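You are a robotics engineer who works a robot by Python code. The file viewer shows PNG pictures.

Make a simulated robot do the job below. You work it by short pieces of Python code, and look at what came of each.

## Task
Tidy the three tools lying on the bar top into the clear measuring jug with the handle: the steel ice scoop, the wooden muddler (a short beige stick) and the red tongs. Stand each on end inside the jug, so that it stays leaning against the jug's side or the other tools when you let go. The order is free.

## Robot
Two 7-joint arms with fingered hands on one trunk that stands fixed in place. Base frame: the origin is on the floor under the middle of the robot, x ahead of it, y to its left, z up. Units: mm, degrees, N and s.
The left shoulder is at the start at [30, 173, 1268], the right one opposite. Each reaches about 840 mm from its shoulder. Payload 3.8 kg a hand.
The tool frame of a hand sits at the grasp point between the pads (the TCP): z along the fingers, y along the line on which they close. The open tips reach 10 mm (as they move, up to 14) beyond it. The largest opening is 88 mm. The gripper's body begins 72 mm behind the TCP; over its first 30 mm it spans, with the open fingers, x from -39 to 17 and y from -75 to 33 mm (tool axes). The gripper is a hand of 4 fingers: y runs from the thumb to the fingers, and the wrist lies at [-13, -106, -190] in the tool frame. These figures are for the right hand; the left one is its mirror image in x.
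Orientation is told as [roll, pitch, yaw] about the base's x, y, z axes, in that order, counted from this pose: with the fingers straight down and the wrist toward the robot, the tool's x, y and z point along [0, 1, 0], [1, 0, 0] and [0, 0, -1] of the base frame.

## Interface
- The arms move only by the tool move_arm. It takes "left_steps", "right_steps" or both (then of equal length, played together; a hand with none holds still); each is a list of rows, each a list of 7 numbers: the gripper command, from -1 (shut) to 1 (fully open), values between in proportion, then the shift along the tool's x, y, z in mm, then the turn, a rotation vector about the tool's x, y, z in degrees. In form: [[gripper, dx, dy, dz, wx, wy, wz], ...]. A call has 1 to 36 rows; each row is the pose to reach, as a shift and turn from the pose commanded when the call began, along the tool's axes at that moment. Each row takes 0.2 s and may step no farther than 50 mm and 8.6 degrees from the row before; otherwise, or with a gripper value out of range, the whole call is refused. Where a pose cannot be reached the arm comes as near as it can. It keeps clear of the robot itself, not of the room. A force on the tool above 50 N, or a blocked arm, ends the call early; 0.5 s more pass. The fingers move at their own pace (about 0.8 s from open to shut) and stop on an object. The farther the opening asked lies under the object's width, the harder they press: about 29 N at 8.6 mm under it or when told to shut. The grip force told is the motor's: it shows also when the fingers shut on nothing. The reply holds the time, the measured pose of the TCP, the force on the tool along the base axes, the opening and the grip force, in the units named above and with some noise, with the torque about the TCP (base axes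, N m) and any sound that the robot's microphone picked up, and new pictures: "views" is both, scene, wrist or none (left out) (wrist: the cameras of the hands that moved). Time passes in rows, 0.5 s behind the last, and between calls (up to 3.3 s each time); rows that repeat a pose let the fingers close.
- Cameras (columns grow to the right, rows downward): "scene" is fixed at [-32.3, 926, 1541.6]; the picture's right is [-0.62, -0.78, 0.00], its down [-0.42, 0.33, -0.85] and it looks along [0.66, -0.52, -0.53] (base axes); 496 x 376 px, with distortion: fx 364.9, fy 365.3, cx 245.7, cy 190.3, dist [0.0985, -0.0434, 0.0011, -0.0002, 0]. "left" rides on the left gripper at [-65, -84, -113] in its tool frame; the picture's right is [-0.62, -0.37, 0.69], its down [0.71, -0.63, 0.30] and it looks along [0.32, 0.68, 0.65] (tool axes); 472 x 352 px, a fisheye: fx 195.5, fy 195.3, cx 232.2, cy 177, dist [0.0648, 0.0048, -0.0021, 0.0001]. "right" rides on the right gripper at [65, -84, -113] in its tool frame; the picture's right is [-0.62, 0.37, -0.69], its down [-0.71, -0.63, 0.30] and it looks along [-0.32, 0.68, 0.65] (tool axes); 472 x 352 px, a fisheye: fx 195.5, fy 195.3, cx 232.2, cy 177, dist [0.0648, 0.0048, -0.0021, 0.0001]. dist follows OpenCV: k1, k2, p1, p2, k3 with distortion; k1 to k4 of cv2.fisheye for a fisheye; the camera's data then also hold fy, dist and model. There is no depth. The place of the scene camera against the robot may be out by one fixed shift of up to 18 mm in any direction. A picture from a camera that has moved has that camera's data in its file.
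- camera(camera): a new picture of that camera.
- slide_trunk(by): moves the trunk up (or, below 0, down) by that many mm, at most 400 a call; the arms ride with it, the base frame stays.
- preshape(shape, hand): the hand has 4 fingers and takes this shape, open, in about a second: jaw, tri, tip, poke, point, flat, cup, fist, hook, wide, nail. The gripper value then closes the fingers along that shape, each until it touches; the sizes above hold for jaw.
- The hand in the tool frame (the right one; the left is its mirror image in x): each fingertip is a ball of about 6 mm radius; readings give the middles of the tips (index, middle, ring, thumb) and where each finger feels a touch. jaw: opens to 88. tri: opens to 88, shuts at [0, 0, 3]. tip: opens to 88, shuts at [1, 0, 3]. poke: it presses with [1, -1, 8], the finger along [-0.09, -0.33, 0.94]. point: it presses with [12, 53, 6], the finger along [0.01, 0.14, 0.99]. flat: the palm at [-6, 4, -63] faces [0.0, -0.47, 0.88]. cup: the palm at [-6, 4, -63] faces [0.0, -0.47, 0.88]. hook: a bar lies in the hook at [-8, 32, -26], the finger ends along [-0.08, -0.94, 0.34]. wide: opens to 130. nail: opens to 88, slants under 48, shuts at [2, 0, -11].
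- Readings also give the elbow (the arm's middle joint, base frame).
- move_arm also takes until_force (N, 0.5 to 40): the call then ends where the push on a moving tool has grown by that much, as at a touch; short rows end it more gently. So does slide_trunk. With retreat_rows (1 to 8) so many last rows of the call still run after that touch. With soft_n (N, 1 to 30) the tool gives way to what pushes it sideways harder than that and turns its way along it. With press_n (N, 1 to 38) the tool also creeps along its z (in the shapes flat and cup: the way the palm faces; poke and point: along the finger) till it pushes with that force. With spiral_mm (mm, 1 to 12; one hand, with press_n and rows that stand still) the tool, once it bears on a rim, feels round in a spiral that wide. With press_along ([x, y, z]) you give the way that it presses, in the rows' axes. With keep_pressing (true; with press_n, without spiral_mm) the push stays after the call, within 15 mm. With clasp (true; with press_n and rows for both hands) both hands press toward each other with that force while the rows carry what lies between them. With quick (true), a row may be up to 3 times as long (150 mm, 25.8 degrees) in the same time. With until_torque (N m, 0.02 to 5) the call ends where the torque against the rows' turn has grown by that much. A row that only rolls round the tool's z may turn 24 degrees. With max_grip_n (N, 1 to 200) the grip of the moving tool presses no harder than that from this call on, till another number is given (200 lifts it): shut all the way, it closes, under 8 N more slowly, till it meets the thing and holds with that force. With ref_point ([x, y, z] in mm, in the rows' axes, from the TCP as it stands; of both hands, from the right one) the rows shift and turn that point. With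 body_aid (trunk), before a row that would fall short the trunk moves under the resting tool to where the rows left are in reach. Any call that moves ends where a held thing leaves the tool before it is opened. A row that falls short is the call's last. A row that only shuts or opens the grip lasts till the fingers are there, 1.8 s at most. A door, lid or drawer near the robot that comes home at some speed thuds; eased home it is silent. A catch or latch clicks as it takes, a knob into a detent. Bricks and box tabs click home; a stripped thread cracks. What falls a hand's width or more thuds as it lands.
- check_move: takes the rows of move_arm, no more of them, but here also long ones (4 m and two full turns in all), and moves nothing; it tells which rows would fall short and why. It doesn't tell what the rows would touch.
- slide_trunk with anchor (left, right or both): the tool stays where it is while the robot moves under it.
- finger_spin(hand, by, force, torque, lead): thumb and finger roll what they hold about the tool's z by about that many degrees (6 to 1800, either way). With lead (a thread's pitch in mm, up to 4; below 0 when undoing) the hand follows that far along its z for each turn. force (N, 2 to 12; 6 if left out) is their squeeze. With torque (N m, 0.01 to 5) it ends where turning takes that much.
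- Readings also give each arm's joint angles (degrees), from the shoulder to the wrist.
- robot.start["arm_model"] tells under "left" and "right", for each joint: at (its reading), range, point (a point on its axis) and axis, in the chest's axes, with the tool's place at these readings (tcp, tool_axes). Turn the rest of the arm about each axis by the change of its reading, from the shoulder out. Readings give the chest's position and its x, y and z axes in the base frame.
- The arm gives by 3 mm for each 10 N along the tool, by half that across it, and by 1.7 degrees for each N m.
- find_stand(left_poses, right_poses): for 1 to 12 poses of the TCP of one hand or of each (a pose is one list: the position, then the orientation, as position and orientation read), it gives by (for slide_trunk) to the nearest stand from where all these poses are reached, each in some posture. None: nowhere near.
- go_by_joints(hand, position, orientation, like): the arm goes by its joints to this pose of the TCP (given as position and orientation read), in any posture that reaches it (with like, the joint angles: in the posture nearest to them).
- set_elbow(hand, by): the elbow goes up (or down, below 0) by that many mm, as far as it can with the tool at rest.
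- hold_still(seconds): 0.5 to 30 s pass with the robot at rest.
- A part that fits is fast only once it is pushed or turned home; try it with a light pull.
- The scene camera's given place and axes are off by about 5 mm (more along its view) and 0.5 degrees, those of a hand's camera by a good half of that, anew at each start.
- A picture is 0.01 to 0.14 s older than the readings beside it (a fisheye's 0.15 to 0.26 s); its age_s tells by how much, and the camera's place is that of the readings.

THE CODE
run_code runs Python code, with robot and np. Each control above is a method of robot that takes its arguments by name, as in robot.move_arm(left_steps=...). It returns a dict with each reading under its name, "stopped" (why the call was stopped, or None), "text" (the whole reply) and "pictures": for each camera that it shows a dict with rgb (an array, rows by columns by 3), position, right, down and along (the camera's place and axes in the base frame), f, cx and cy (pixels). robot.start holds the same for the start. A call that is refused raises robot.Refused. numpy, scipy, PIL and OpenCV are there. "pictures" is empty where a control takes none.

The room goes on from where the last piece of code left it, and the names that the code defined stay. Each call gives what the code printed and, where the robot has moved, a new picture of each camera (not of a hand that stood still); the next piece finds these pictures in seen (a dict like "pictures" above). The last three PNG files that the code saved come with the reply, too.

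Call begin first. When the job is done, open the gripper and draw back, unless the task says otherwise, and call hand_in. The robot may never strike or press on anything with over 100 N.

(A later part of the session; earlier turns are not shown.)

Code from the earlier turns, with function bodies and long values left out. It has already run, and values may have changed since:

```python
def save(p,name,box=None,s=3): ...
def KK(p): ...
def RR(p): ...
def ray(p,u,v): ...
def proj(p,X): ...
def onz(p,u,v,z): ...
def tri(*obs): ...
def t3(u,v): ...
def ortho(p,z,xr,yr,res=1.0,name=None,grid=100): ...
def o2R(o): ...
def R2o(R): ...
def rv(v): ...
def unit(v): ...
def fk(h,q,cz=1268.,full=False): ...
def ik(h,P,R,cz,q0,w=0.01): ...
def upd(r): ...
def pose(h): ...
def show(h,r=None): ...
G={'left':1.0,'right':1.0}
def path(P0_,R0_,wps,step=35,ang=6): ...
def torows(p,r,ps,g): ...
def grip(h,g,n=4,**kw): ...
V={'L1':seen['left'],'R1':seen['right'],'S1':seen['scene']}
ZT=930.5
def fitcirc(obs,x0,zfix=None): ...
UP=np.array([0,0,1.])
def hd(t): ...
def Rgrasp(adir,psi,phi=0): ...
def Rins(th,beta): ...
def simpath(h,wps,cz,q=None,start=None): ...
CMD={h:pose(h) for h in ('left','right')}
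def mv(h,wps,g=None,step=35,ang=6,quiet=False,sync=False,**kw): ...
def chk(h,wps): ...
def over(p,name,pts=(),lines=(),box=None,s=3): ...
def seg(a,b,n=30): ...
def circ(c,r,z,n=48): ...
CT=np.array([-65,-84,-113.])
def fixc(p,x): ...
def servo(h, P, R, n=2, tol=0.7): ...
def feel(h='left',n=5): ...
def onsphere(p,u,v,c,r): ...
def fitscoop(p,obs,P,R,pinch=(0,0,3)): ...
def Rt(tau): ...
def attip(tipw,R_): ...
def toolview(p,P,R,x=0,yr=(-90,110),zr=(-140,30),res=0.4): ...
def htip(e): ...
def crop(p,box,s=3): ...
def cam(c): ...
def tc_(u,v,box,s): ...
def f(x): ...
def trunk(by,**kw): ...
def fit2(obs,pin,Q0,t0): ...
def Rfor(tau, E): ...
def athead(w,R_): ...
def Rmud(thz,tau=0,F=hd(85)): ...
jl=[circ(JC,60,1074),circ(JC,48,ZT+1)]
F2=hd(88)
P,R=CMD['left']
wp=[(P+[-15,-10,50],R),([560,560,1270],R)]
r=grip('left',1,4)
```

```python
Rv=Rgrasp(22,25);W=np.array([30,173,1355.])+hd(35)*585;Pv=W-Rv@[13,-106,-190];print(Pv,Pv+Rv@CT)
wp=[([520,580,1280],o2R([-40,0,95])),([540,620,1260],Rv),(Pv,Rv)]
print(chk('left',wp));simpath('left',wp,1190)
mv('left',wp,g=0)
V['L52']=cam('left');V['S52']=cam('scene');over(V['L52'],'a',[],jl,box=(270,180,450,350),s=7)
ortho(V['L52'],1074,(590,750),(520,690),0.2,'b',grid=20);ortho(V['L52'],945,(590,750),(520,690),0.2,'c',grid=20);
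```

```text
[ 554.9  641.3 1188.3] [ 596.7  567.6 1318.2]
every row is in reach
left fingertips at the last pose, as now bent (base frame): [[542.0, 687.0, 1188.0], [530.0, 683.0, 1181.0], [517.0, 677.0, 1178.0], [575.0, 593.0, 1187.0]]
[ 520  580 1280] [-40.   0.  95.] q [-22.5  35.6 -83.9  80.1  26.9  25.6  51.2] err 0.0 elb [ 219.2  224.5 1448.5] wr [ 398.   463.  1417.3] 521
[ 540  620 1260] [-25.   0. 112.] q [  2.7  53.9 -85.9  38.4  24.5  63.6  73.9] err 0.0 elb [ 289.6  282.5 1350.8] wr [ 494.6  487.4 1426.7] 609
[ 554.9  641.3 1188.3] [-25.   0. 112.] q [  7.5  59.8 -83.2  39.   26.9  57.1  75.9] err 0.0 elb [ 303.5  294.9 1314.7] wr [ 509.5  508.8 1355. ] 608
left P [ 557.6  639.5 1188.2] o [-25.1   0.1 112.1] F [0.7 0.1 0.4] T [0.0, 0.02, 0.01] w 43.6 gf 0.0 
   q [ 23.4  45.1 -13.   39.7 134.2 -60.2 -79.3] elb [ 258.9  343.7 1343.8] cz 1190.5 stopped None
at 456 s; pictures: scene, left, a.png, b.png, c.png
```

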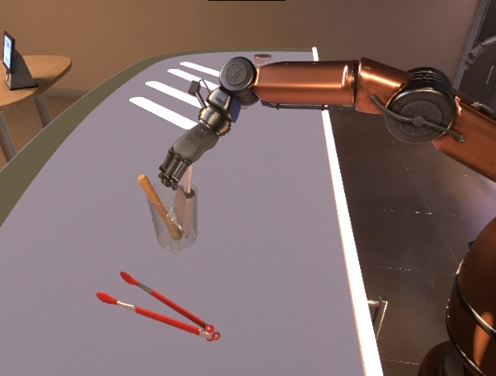

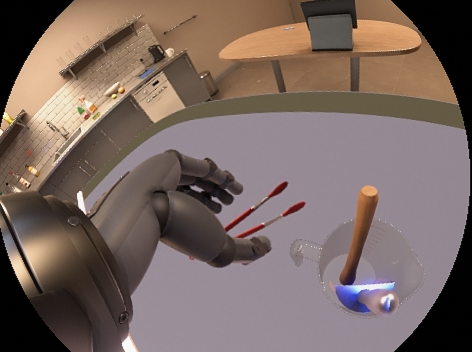

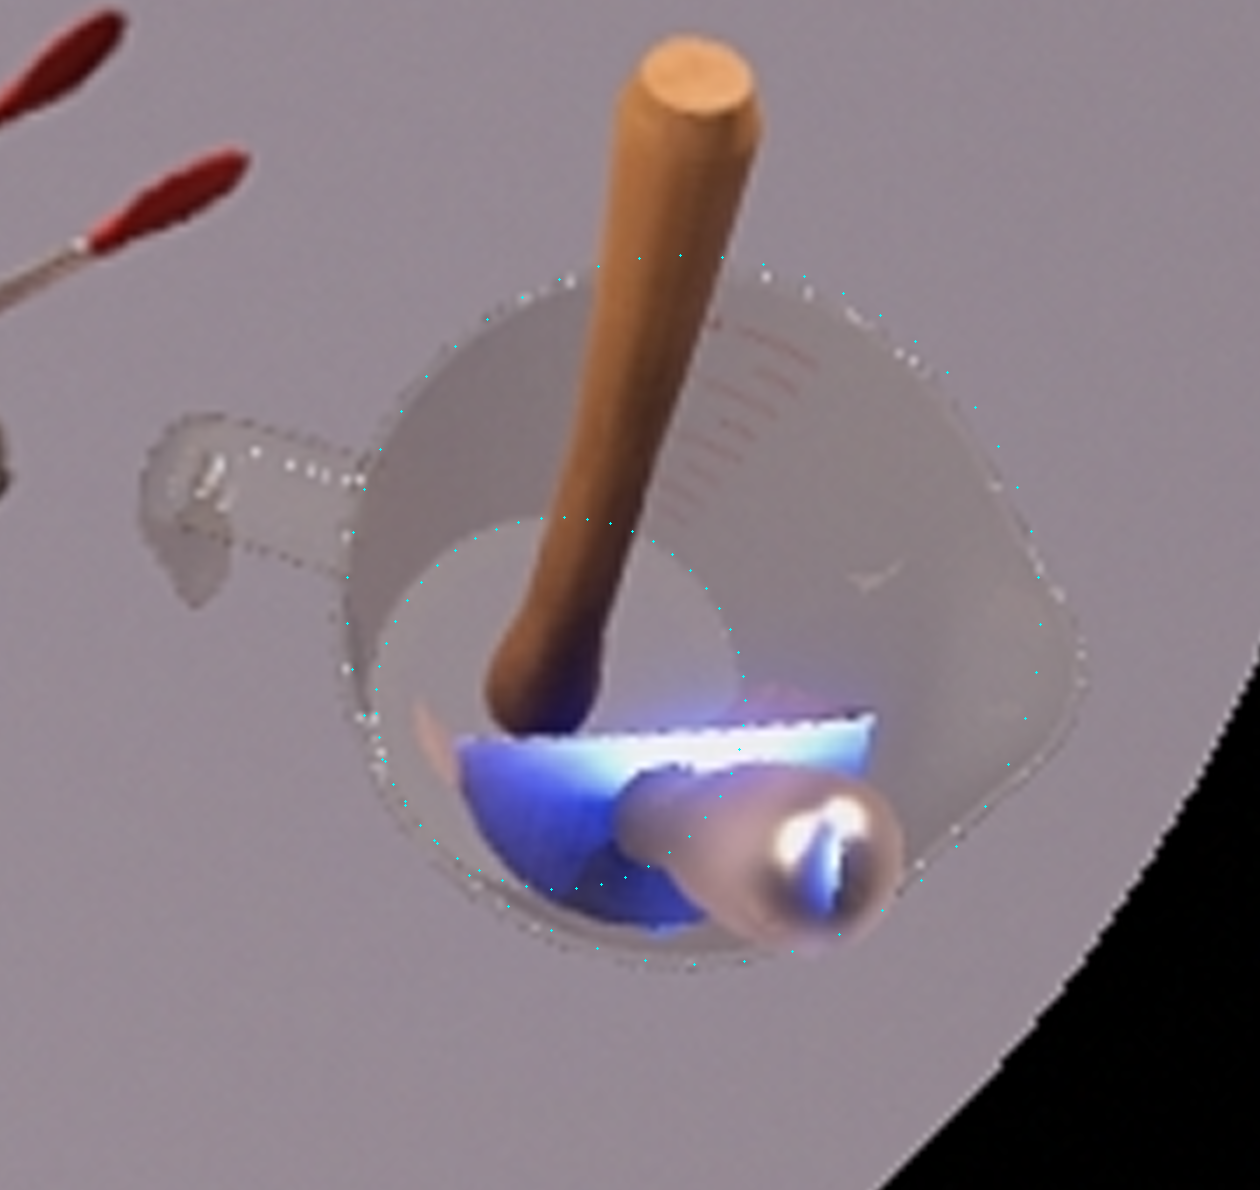

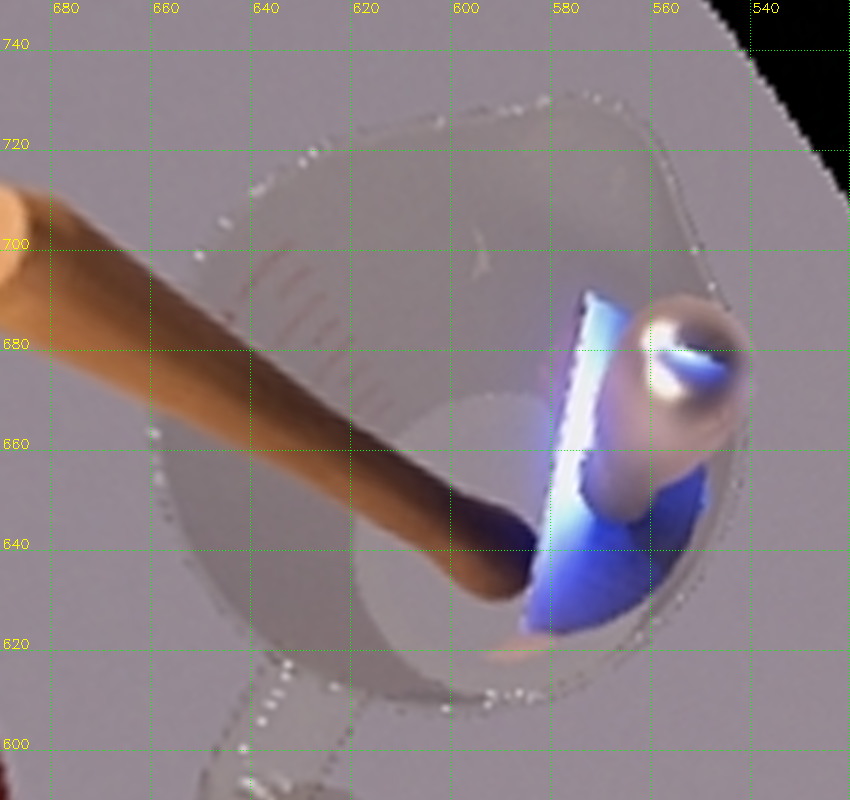

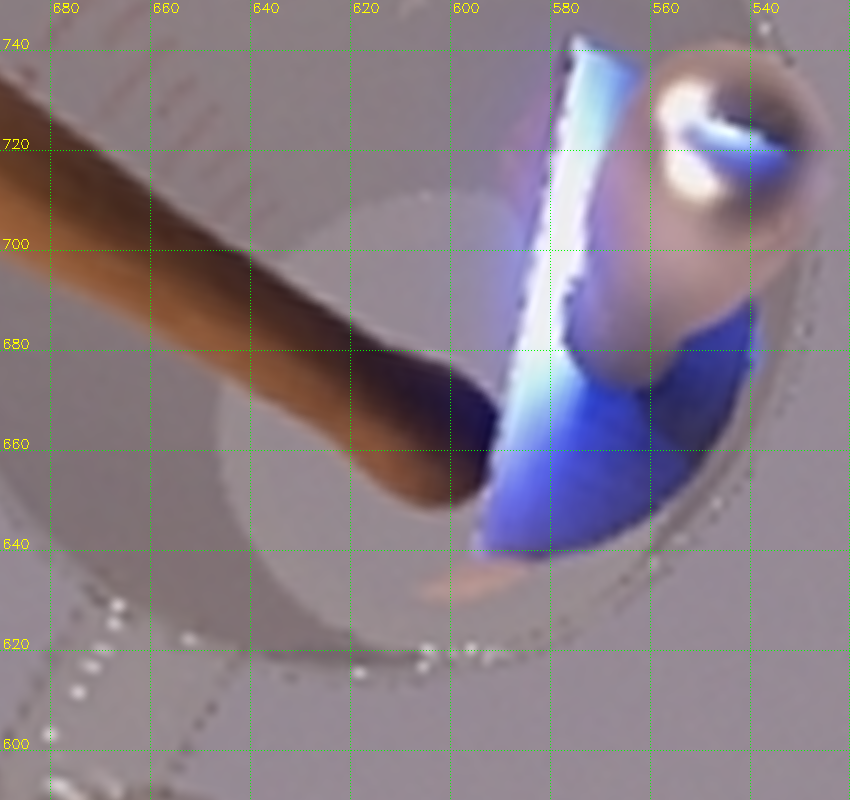

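```python
JC=np.array([667.,600,ZT]);jl=[circ(JC,59,1074),circ(JC,48,ZT+2)]
HG=np.array([370.4,697.7,942.5]);TM=np.array([605.4,797.5,949]);TA=unit(TM-HG);print(np.linalg.norm(TM-HG),np.degrees(np.arctan2(TA[1],TA[0])))
Rg=Rgrasp(23,25);PG=HG+TA*22+[0,0,5]
def tongpath(P,R,C,keys):
    # C: paddle centre; keys: (pinch x, y, heading tips->hinge, elevation)
    d=P-C;h0=np.degrees(np.arctan2(d[1],d[0]));e0=np.degrees(np.arcsin(d[2]/np.linalg.norm(d)));out=[]
    for x,y,h,e in keys:
        Q=rv([0,0,h-h0])@rv(unit(np.cross(d,UP))*(e-e0));er=np.radians(e)
        zc=ZT+1+np.hypot(27*np.sin(er),17*np.cos(er));out.append((np.array([x,y,zc+(Q@d)[2]]),Q@R))
    return out
K0=np.array([(PG[0],PG[1],203,0),(365,680,200,18),(345,640,185,34),(350,600,155,50),(385,585,120,68),(440,590,95,82),(480,600,79,90)])
keys=[K0[i]+(K0[i+1]-K0[i])*t for i in range(len(K0)-1) for t in (1/3,2/3,1)]
TP=tongpath(PG,Rg,TM-TA*27,keys)
for q0 in ([45,30,0,80,-60,40,70],[20,30,-40,80,-10,40,60]):
    q,e=ik('left',PG+[0,0,60],Rg,1190,q0);print(q,e)
    simpath('left',[(PG,Rg)]+TP[2::3],1190,q,(PG+[0,0,60],Rg))
CT_=Rg.T@(TM-PG)
for P_,R_ in TP[2::3]: print(P_+R_@CT_,round(np.linalg.norm((P_+R_@CT_)[:2]-[574,642])))
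```

```text
255.3963390497209 23.010001918378663
[ 32.9  38.9 -26.7  83.2 -70.1  19.6 134.2] 0.01366704112501659
[390.6 706.3 948.1] [-25.   0. 113.] q [ 30.6  48.4 -34.4  81.5 -76.9  13.  148.5] err 0.0 elb [ 243.8  380.  1319.3] wr [ 347.7  573.  1114.8] 516
[ 365.   680.  1013.5] [ -6.9   0.  110. ] q [ 37.   36.3 -16.2  80.2 -57.9  38.3 105.9] err 0.0 elb [ 198.3  386.3 1367.5] wr [ 367.9  568.4 1200.4] 520
[ 345.   640.  1067.5] [ 9.1  0.  95. ] q [ 33.7  27.7 -13.1  85.8 -59.3  48.6  84.6] err 0.0 elb [ 175.4  366.1 1406.7] wr [ 371.6  536.  1257. ] 503
[ 350.  600. 1113.] [25.1  0.  65. ] q [ 27.6  18.8 -11.   97.1 -72.8  47.9  65.5] err 0.0 elb [ 148.1  339.4 1442.5] wr [ 367.8  474.9 1290.3] 464
[ 385.   585.  1148.6] [43.1  0.  30. ] q [ 23.3  13.2 -10.2 107.3 -98.6  39.4  54.5] err 0.0 elb [ 126.2  323.5 1461.1] wr [ 353.5  427.8 1296. ] 425
[ 440.   590.  1162.7] [57.1  0.   5. ] q [  26.7   14.4   -8.   109.3 -134.2   31.1   63.8] err 0.0 elb [ 129.6  329.6 1456.4] wr [ 347.8  428.9 1276.5] 417
[ 480.   600.  1164.8] [ 65.1   0.  -11. ] q [  59.9   19.3   26.9  106.5 -161.    30.1   65.8] err 0.0 elb [ 112.1  377.3 1428.6] wr [ 344.2  456.4 1256.4] 428
[ 16.8  48.9 -56.6  83.2   0.7   9.3  79.2] 0.0029771891666704104
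[390.6 706.3 948.1] [-25.   0. 113.] q [ 20.6  56.2 -54.4  81.5   2.8   4.3  81.4] err 0.0 elb [ 281.3  346.5 1299.5] wr [ 347.6  573.  1114.8] 516
[ 365.   680.  1013.5] [ -6.9   0.  110. ] q [ 13.9  48.5 -58.7  80.2  -5.1  26.8  72.2] err 0.0 elb [ 268.6  326.7 1347.2] wr [ 367.9  568.4 1200.4] 520
[ 345.   640.  1067.5] [ 9.1  0.  95. ] q [  4.4  40.6 -61.9  85.8 -16.4  34.7  58.1] err 0.0 elb [ 249.3  298.8 1393.4] wr [ 371.6  536.  1257. ] 503
[ 350.  600. 1113.] [25.1  0.  65. ] q [-11.5  33.8 -68.2  97.1 -34.7  28.3  42.6] err 0.0 elb [ 222.7  257.5 1437. ] wr [ 367.7  474.9 1290.3] 464
[ 385.   585.  1148.6] [43.1  0.  30. ] q [-27.2  39.1 -84.1 107.3 -54.7   5.3  33.7] err 0.0 elb [ 229.1  199.3 1444.8] wr [ 353.5  427.8 1296. ] 425
[ 440.   590.  1162.7] [57.1  0.   5. ] q [-25.   59.  -97.3 109.3 -43.8 -28.8  18.2] err 0.0 elb [ 292.9  152.6 1378.8] wr [ 347.8  428.9 1276.5] 417
[ 480.   600.  1164.8] [ 65.1   0.  -11. ] q [-17.8  63.9 -97.6 106.5 -35.2 -47.7   5.2] err 0.0 elb [ 314.2  172.2 1346.2] wr [ 344.2  456.5 1256.3] 428
[573.7 756.  942. ] 114
[538.1 656.9 937.6] 39
[486.4 536.4 934.6] 137
[429.  508.8 932.5] 197
[442.9 557.  931.7] 156
[479.9 599.4 931.5] 103
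at 456 s; pictures: none, as the robot has not moved
```

```python
def mkkeys(PG):
    K0=np.array([(PG[0],PG[1],203,0),(345,686,203,22),(310,660,200,44),(315,620,170,58),(370,590,125,72),(430,590,95,84),(470,595,79,90)])
    return [K0[i]+(K0[i+1]-K0[i])*t for i in range(len(K0)-1) for t in (.25,.5,.75,1)]
TP=tongpath(PG,Rg,TM-TA*27,mkkeys(PG))
print([int(min(np.linalg.norm((P_+R_@(CT_+[0,s,0]))[:2]-[574,642]) for s in (-37,0,37))) for P_,R_ in TP])
q,e=ik('left',PG+[0,0,60],Rg,1190,[20,30,-40,80,-10,40,60]);simpath('left',[(PG,Rg)]+TP[3::4],1190,q,(PG+[0,0,60],Rg))
Pm=np.array([380,560,1230.]);Rm=Rgrasp(10,10)
mv('left',[(Pm,Rm)])
q,e=ik('left',Pm,Rm,1190,[20,20,-30,90,-20,40,60]);print(q,e)
```

```text
[120, 111, 102, 95, 87, 85, 89, 101, 100, 114, 124, 130, 132, 140, 151, 159, 155, 149, 140, 128, 118, 108, 98, 87]
[390.6 706.3 948.1] [-25.   0. 113.] q [ 20.6  56.2 -54.4  81.5   2.8   4.3  81.4] err 0.0 elb [ 281.3  346.5 1299.5] wr [ 347.6  573.  1114.8] 516
[ 345.   686.  1027.5] [ -2.9   0.  113. ] q [ 14.7  47.9 -59.8  77.5  -5.7  33.8  71.2] err 0.0 elb [ 264.8  330.7 1349. ] wr [ 365.8  579.8 1216.5] 528
[ 310.   660.  1097.2] [ 19.1   0.  110. ] q [ 11.8  45.7 -62.6  69.1 -13.4  58.9  58.3] err 0.0 elb [ 260.3  322.  1363.3] wr [ 393.3  577.6 1280.8] 551
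[ 315.   620.  1131.1] [33.1  0.  80. ] q [ -6.3  38.5 -68.1  87.8 -32.   45.1  45. ] err 0.0 elb [ 243.2  265.9 1416.3] wr [ 388.2  499.6 1297.1] 496
[ 370.   590.  1153.9] [47.1  0.  35. ] q [-27.8  42.4 -85.9 107.4 -58.4   9.4  40.5] err 0.0 elb [ 240.3  187.5 1436.6] wr [ 358.   422.5 1292.5] 425
[ 430.   590.  1163.6] [59.1  0.   5. ] q [ -24.6   65.  -101.7  111.9  -42.4  -34.1   20.9] err 0.0 elb [ 307.1  138.7 1354.9] wr [ 338.1  425.  1272.1] 406
[ 470.   595.  1164.8] [ 65.1   0.  -11. ] q [ -18.2   67.9 -101.4  109.2  -35.1  -51.8    8.8] err 0.0 elb [ 321.8  161.5 1330.8] wr [ 334.2  451.5 1256.3] 418
left P [ 383.4  557.6 1230.4] o [-10.2   0.1 100. ] F [ 0.2 -0.2  0.6] T [-0.02, 0.01, 0.0] w 43.6 gf 0.1 
   q [ 13.7   6.8 -16.8  92.7 124.1 -57.3 -84.8] elb [  97.3  307.1 1475.5] cz 1190.0 stopped None
[  4.4   7.2 -27.8  92.5 -54.   56.1  93.7] 0.004014369525849074
at 457 s; pictures: scene, left
```

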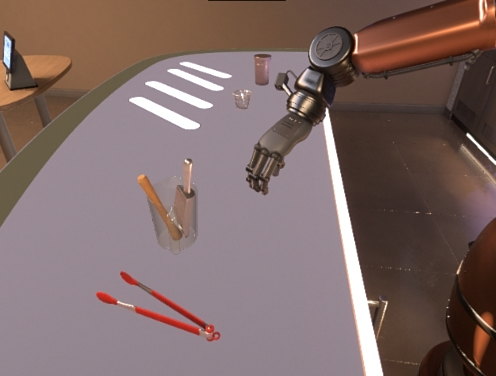

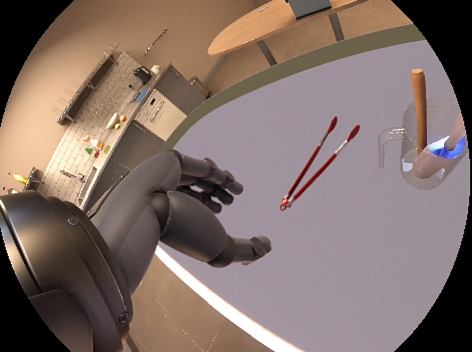

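```python
Pm=np.array([330,480,1280.])
mv('left',[(Pm,Rm)])
q,e=ik('left',Pm,Rm,1190,[4,7,-28,92,-54,56,93]);print(q,e)
r=upd(robot.go_by_joints(hand='left',position=Pm.tolist(),orientation=R2o(Rm).tolist(),like=q.tolist()));show('left');CMD['left']=(Pm,Rm)
mv('left',[([370,660,1120],Rg),(PG+[0,0,70],Rg)],g=0.3)
V['L53']=cam('left');over(V['L53'],'a',[HG,TM,PG-[0,0,5]])
ortho(V['L53'],943,(330,650),(650,870),0.33,'b',grid=50);
```

```text
left P [ 331.5  477.2 1280.7] o [-10.2   0.1 100.1] F [ 0.3 -0.1  0.1] T [-0.01, 0.02, -0.01] w 43.6 gf 0.0 
   q [  6.5  -8.4  -9.6 105.1 120.  -71.2 -78.4] elb [  15.5  288.1 1492.2] cz 1190.0 stopped None
[ -1.   -8.8 -16.4 105.1 -61.1  72.1 101.8] 0.0013830780276304867
left P [ 330.6  480.8 1280.9] o [-10.1   0.  100.1] F [-0.9  0.3  0.4] T [0.02, 0.0, 0.02] w 43.6 gf 0.2 
   q [  1.2  -8.7 -14.5 105.3 -60.9  71.7 101.8] elb [  16.6  291.1 1493.3] cz 1190.9 stopped None
left P [ 390.4  708.  1016.6] o [-25.1   0.  113.1] F [ 0.5 -0.8  0.1] T [0.0, 0.04, -0.01] w 55.6 gf 0.0 
   q [ 28.9  39.2 -32.9  83.5 -62.5  17.3 129. ] elb [ 218.7  369.9 1365.1] cz 1190.9 stopped None
at 467 s; pictures: scene, left, a.png, b.png
```

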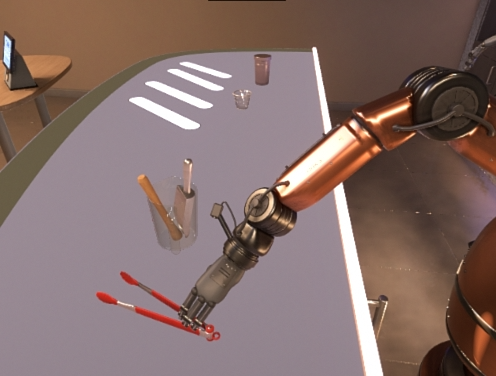

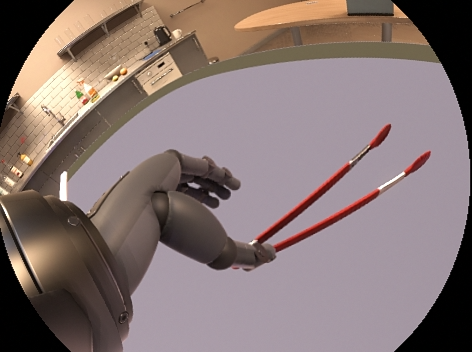

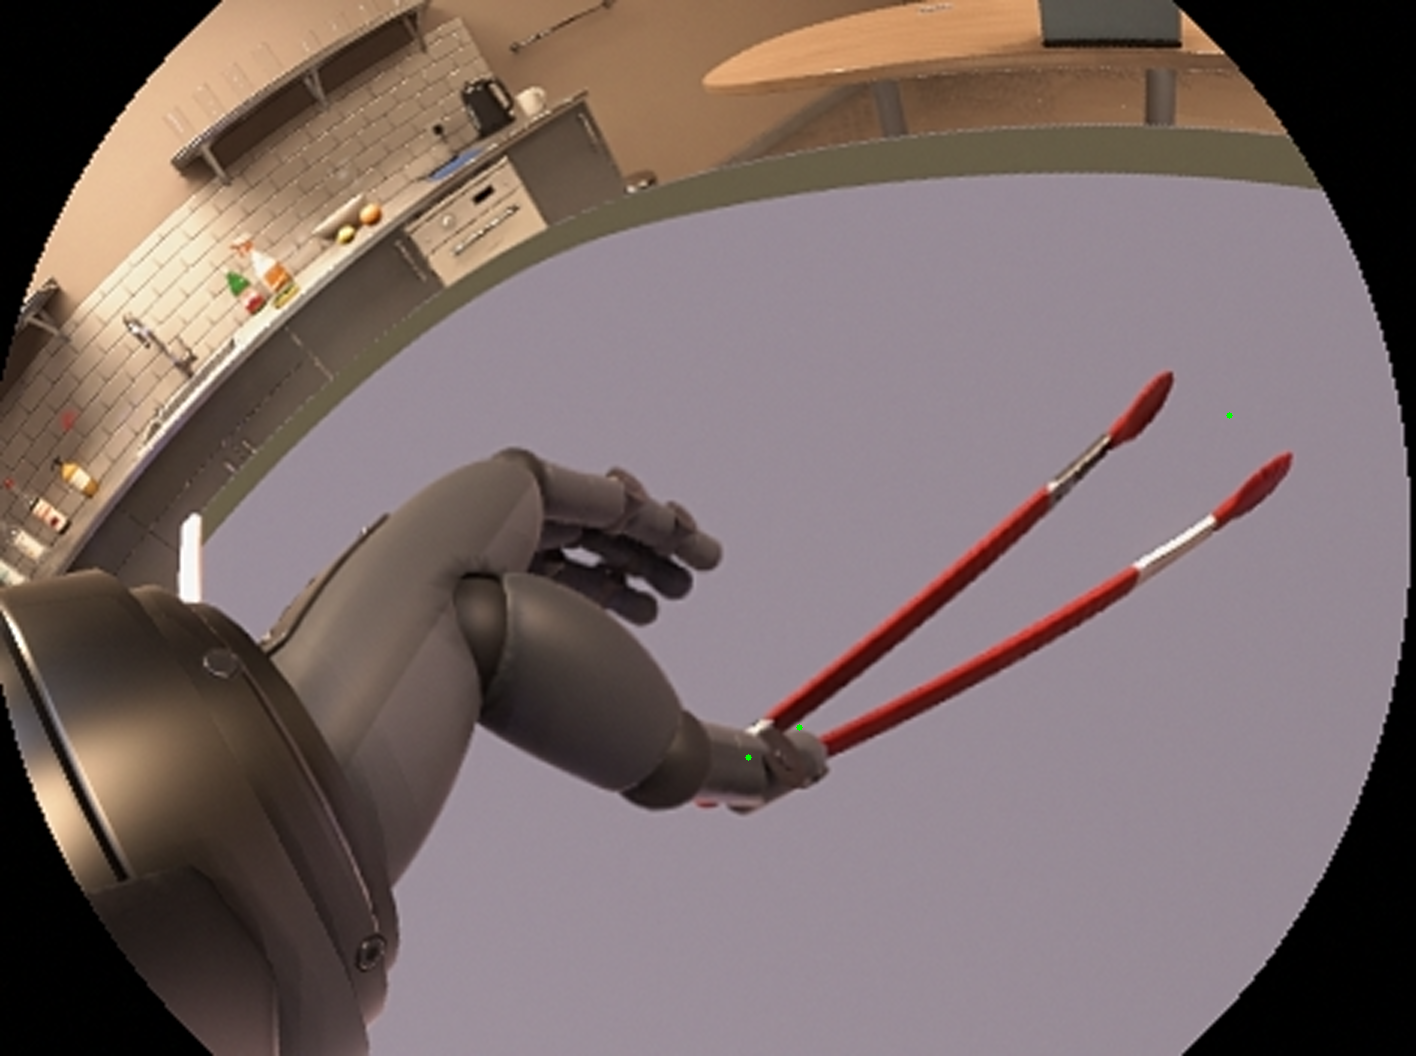

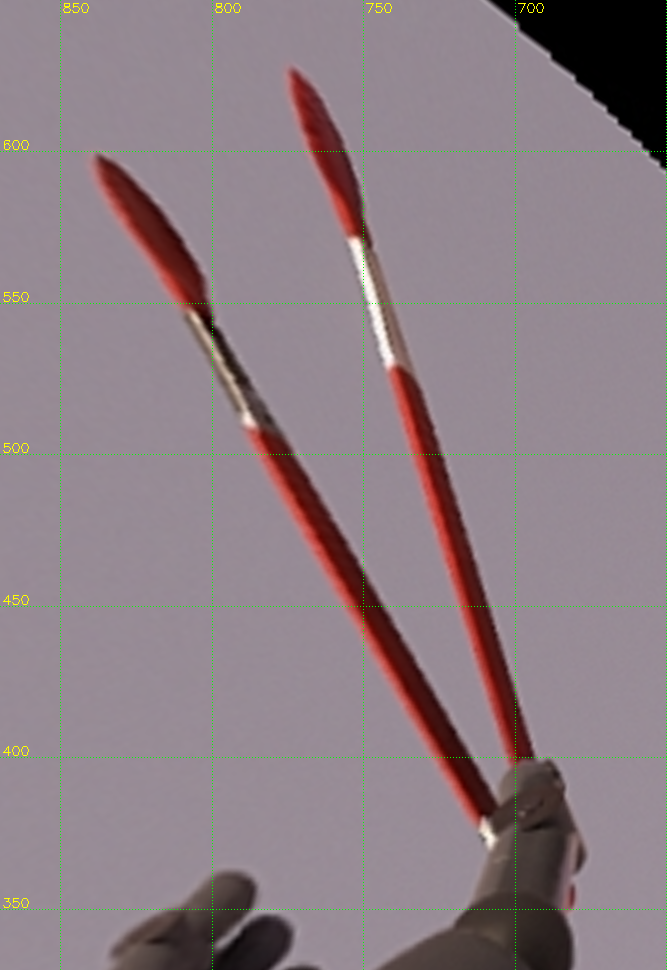

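```python
PG=HG+TA*23+[0,0,5]
mv('left',[(PG+[0,0,25],Rg)],g=0.1);servo('left',PG+[0,0,25],Rg,n=1)
r=mv('left',[(CMD['left'][0]-[0,0,32],Rg)],step=2.5,until_force=2.5)
save(cam('left'),'a')
r=mv('left',[(CMD['left'][0]+[0,0,0.7],Rg)],quiet=True)
grip('left',-1,4,max_grip_n=5);feel(n=3)
V['L54']=cam('left');save(V['L54'],'b')
```

```text
left P [391.6 706.8 971.7] o [-24.9   0.  113.1] F [-0.1 -0.3 -1.1] T [-0.03, -0.03, 0.01] w 47.3 gf 0.2 
   q [ 27.5  46.6 -38.6  82.2 -64.1  12.  136.5] elb [ 247.4  371.6 1335.3] cz 1190.9 stopped None
left P [392.2 707.3 975.3] o [-25.    0.  113.1] F [ 0.3 -0.8  0. ] T [-0.01, -0.02, -0.01] w 48.2 gf 0.1 
   q [ 27.4  46.4 -38.5  82.4 -64.   12.1 136.3] elb [ 246.5  370.5 1334.4] cz 1190.9 stopped None
left P [392.2 707.5 947.4] o [-25.   -0.1 113.1] F [-0.7  1.5  0. ] T [-0.04, 0.0, 0.01] w 48.6 gf 0.0 
   q [ 26.3  51.5 -42.6  81.2 -63.8   8.6 140.5] elb [ 260.9  365.4 1311.8] cz 1190.8 stopped stopped in row 13 (left hand): the force on the tool changed by as much as was asked; the commanded pose now lies on the row's line, as far along as the tool got
left P [390.9 706.4 949.5] o [-25.1   0.  113. ] F [0.6 0.1 0.7] T [0.0, 0.02, -0.02] w 15.6 gf 4.6 
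   q [ 26.4  51.3 -42.5  81.2 -63.8   8.6 140.3] elb [ 259.7  366.2 1313.2] cz 1190.9 stopped None
   left_touch [[-5.5, 7.4, 3.9], [8.1, 6.2, 4.3], [23.4, 4.0, 1.3], [-0.2, -15.0, 3.0]]
index [-5.4 12.3  2.9] [-5.   8.1  3.3] d [ 0.4 -4.2  0.4] 3
middle [ 8.5 10.4  3.6] [8.1 5.9 4.1] d [-0.4 -4.5  0.5] 3
ring [23.1  9.5  0. ] [21.7  4.3 -0.3] d [-1.4 -5.2 -0.3] 3
thumb [  0.6 -19.8   2.5] [  0.1 -15.2   3.2] d [-0.5  4.6  0.7] 3
w [15.3, 15.3, 15.3] gf 5.1 F [-0.77, -0.53, 0.23]
at 476 s; pictures: scene, left, a.png, b.png
```

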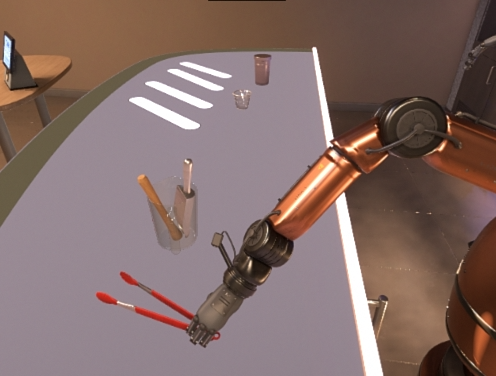

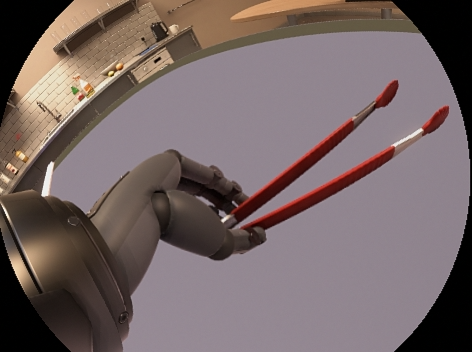

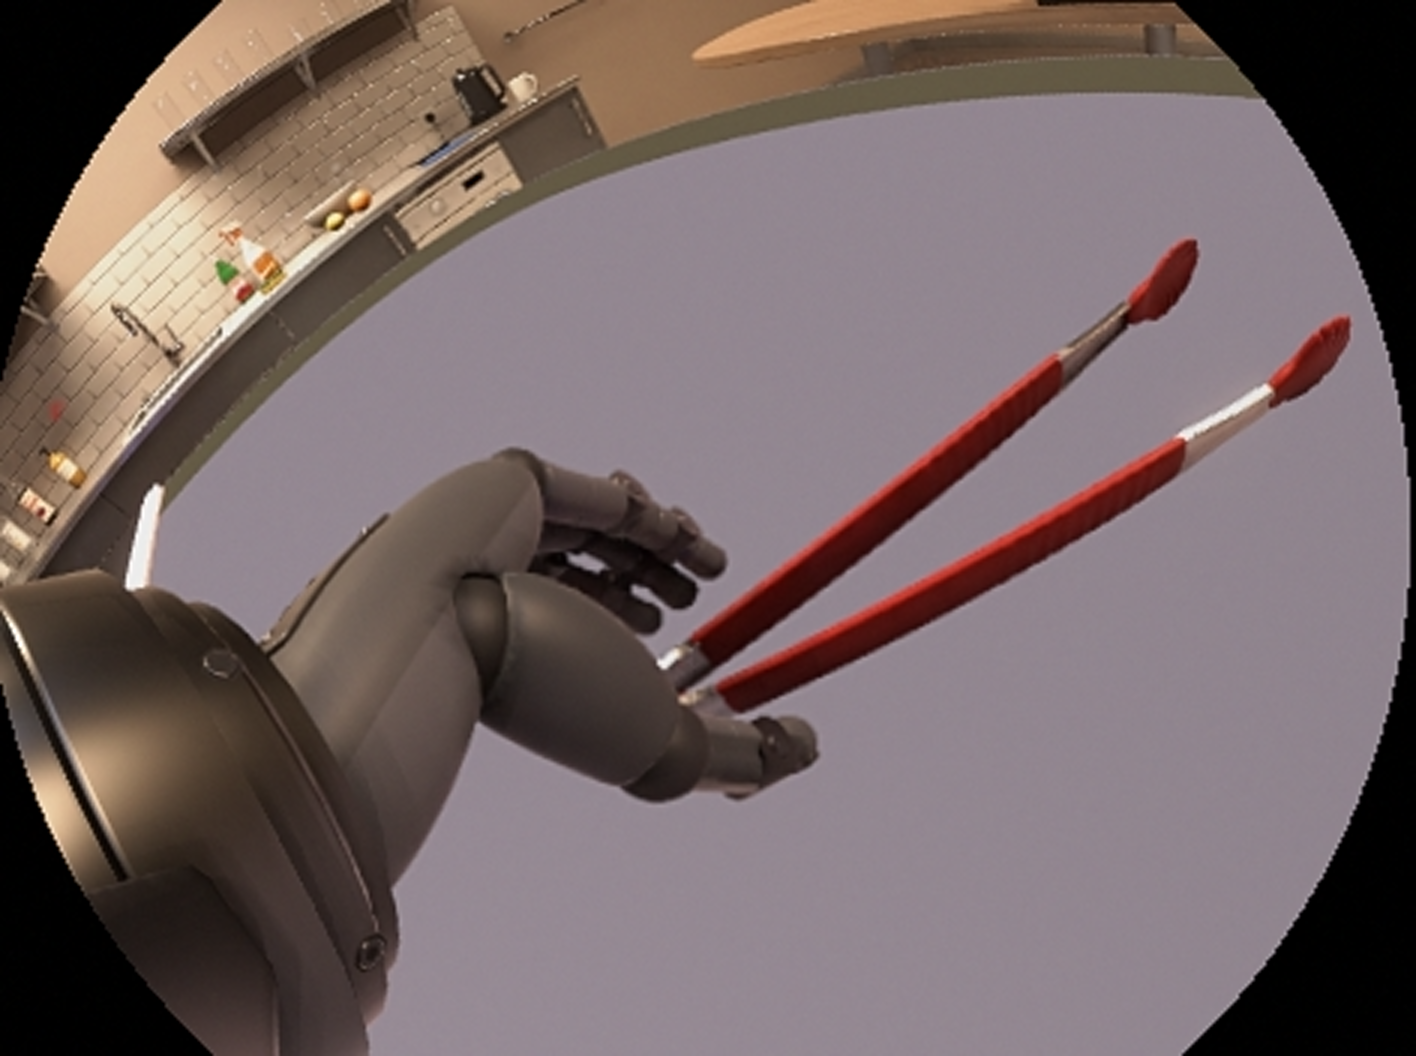

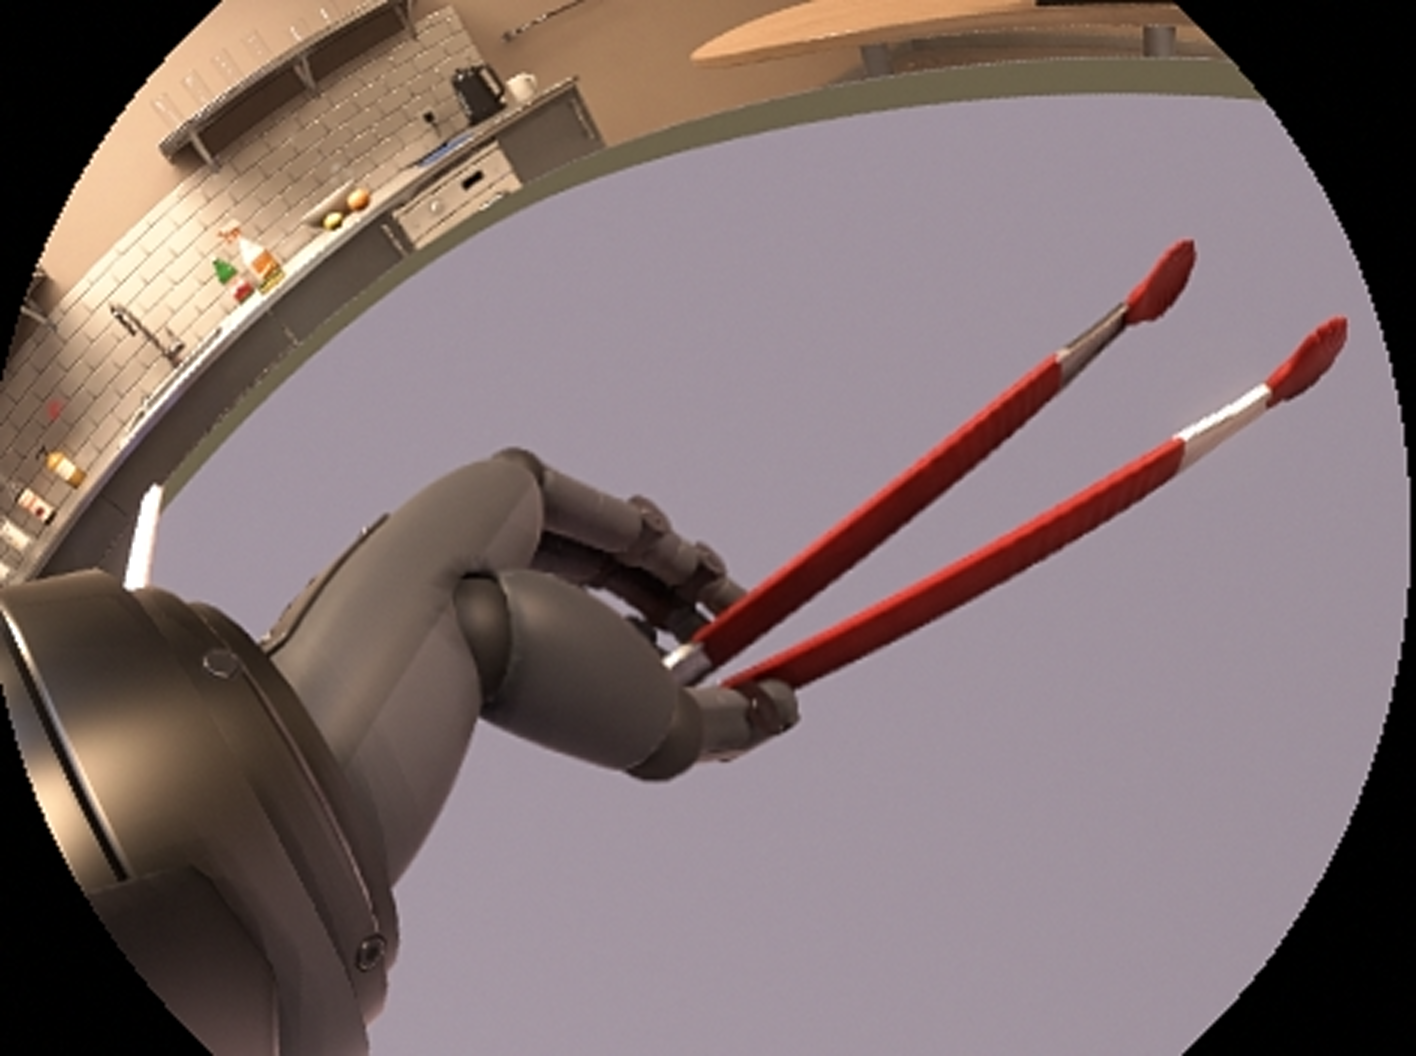

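```python
grip('left',-0.3,3)
r=mv('left',[(CMD['left'][0]+[0,0,-2.0],Rg)],step=1)
grip('left',-1,4,max_grip_n=6);grip('left',-1,3,max_grip_n=16);feel(n=4)
V['L55']=cam('left');save(V['L55'],'b')
```

```text
left P [390.9 706.7 949.4] o [-25.1   0.  113.1] F [0.5 0.  0.4] T [0.02, -0.02, 0.06] w 30.5 gf 0.2 
   q [ 26.4  51.3 -42.5  81.2 -63.7   8.7 140.3] elb [ 257.8  369.3 1309.5] cz 1190.9 stopped None
left P [391.3 707.5 947.5] o [-25.1  -0.1 113.1] F [0.6 0.7 0.9] T [0.04, 0.07, -0.01] w 30.5 gf 0.0 
   q [ 26.4  51.5 -42.5  81.1 -63.7   8.6 140.4] elb [ 260.1  369.4 1313.6] cz 1190.9 stopped None
   left_touch [None, None, [25.8, 20.8, 6.8], None]
left P [392.9 707.  946.2] o [-25.   -0.2 113. ] F [0.1 0.6 3.5] T [0.01, 0.07, -0.04] w 14.3 gf 6.2 
   q [ 26.3  51.6 -42.6  81.1 -63.7   8.7 140.4] elb [ 262.6  366.8 1311. ] cz 1190.9 stopped None
   left_touch [[-5.7, 8.5, 4.0], [8.6, 6.1, 3.6], [25.7, 5.4, 5.0], [0.1, -14.4, 2.6]]
left P [392.8 707.1 945.8] o [-25.   -0.1 113.1] F [-0.5  1.3  2.8] T [0.07, 0.11, 0.0] w 12.2 gf 16.2 
   q [ 26.3  51.6 -42.6  81.1 -63.7   8.7 140.5] elb [ 262.6  366.8 1311. ] cz 1190.9 stopped None
   left_touch [[-6.4, 6.3, 2.5], [8.9, 5.0, 3.0], [25.3, 5.4, 4.2], [-0.7, -13.0, 1.5]]
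index [-4.7 10.   2.6] [-3.9  7.4  2.9] d [ 0.8 -2.6  0.3] 4
middle [9.7 8.5 3.1] [9.5 4.9 2.8] d [-0.2 -3.6 -0.3] 4
ring [23.   6.4 -0.2] [23.4  4.1  1.9] d [ 0.4 -2.3  2.1] 4
thumb [ -0.2 -16.3   2.1] [ -0.1 -12.    2.1] d [0.1 4.3 0.1] 4
w [12.3, 12.8, 12.9, 12.9] gf 15.9 F [1.0, 0.92, 2.25]
at 483 s; pictures: scene, b.png
```

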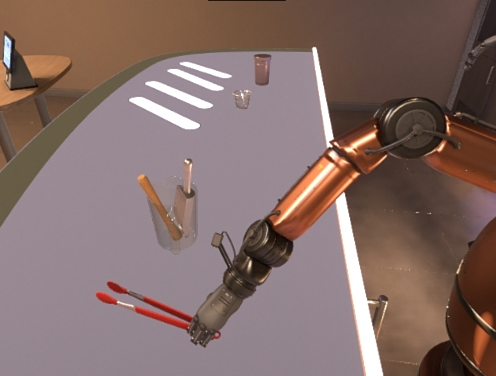

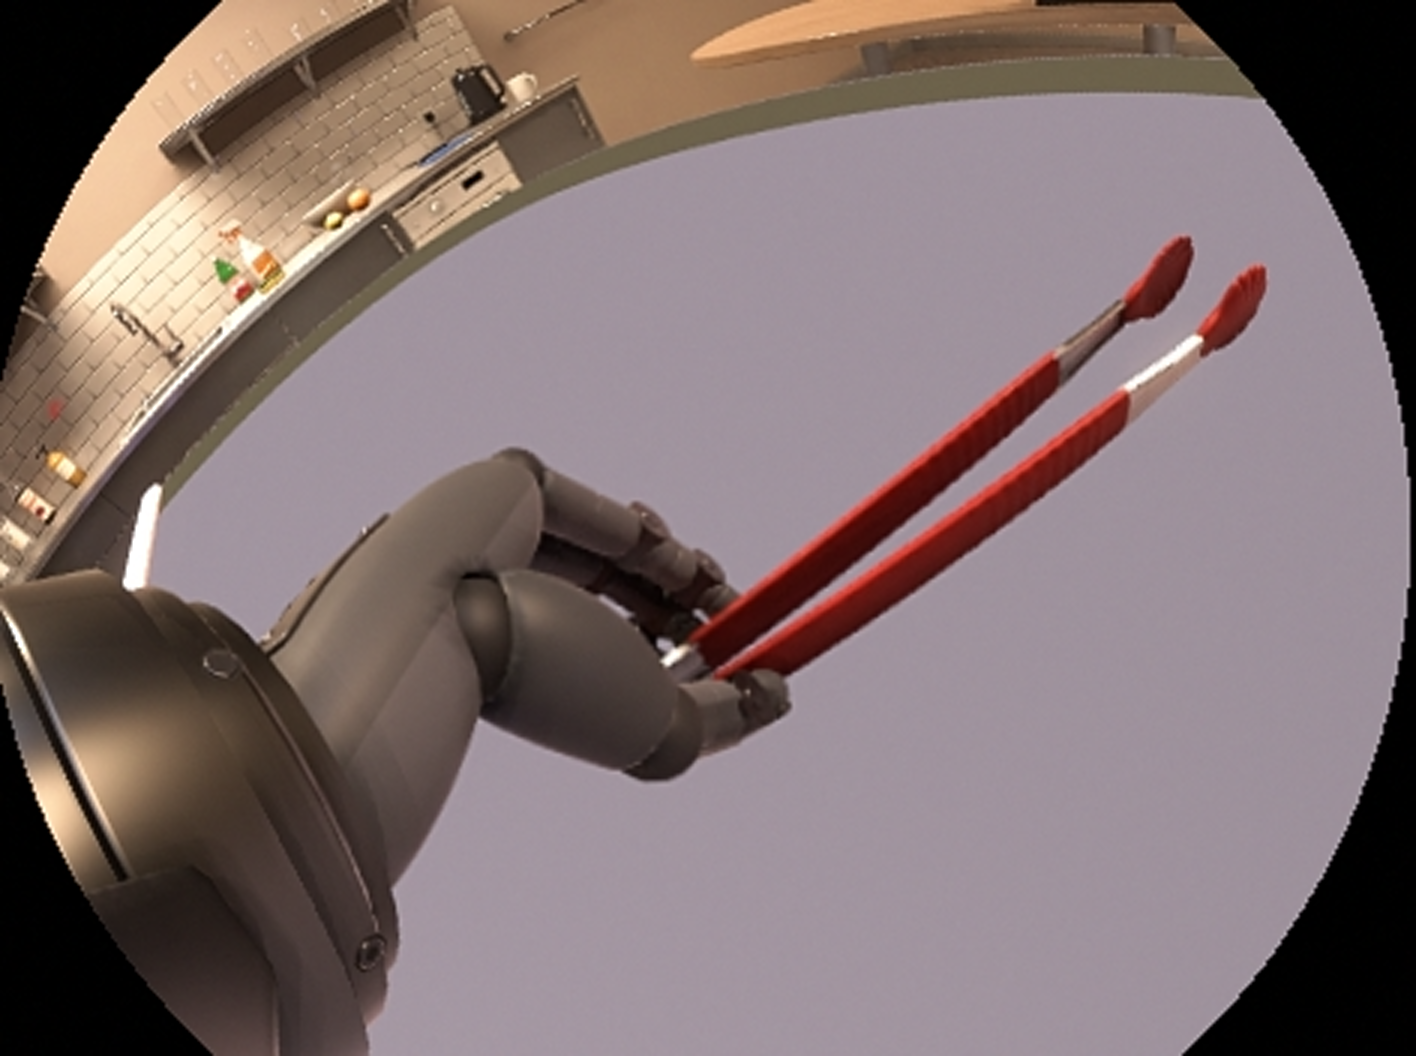

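```python
print(pose('left'))
V['S60']=cam('scene'); V['L60']=cam('left')
save(V['S60'],'s60.png',box=(60,80,330,330),s=4)
save(V['L60'],'l60.png',s=3)
```

```text
(array([392.7, 706.5, 946.9]), array([[-0.8, -0.4,  0.4],
       [-0.4,  0.9,  0.2],
       [-0.4,  0. , -0.9]]))
at 483 s; pictures: s60.png.png, l60.png.png
```

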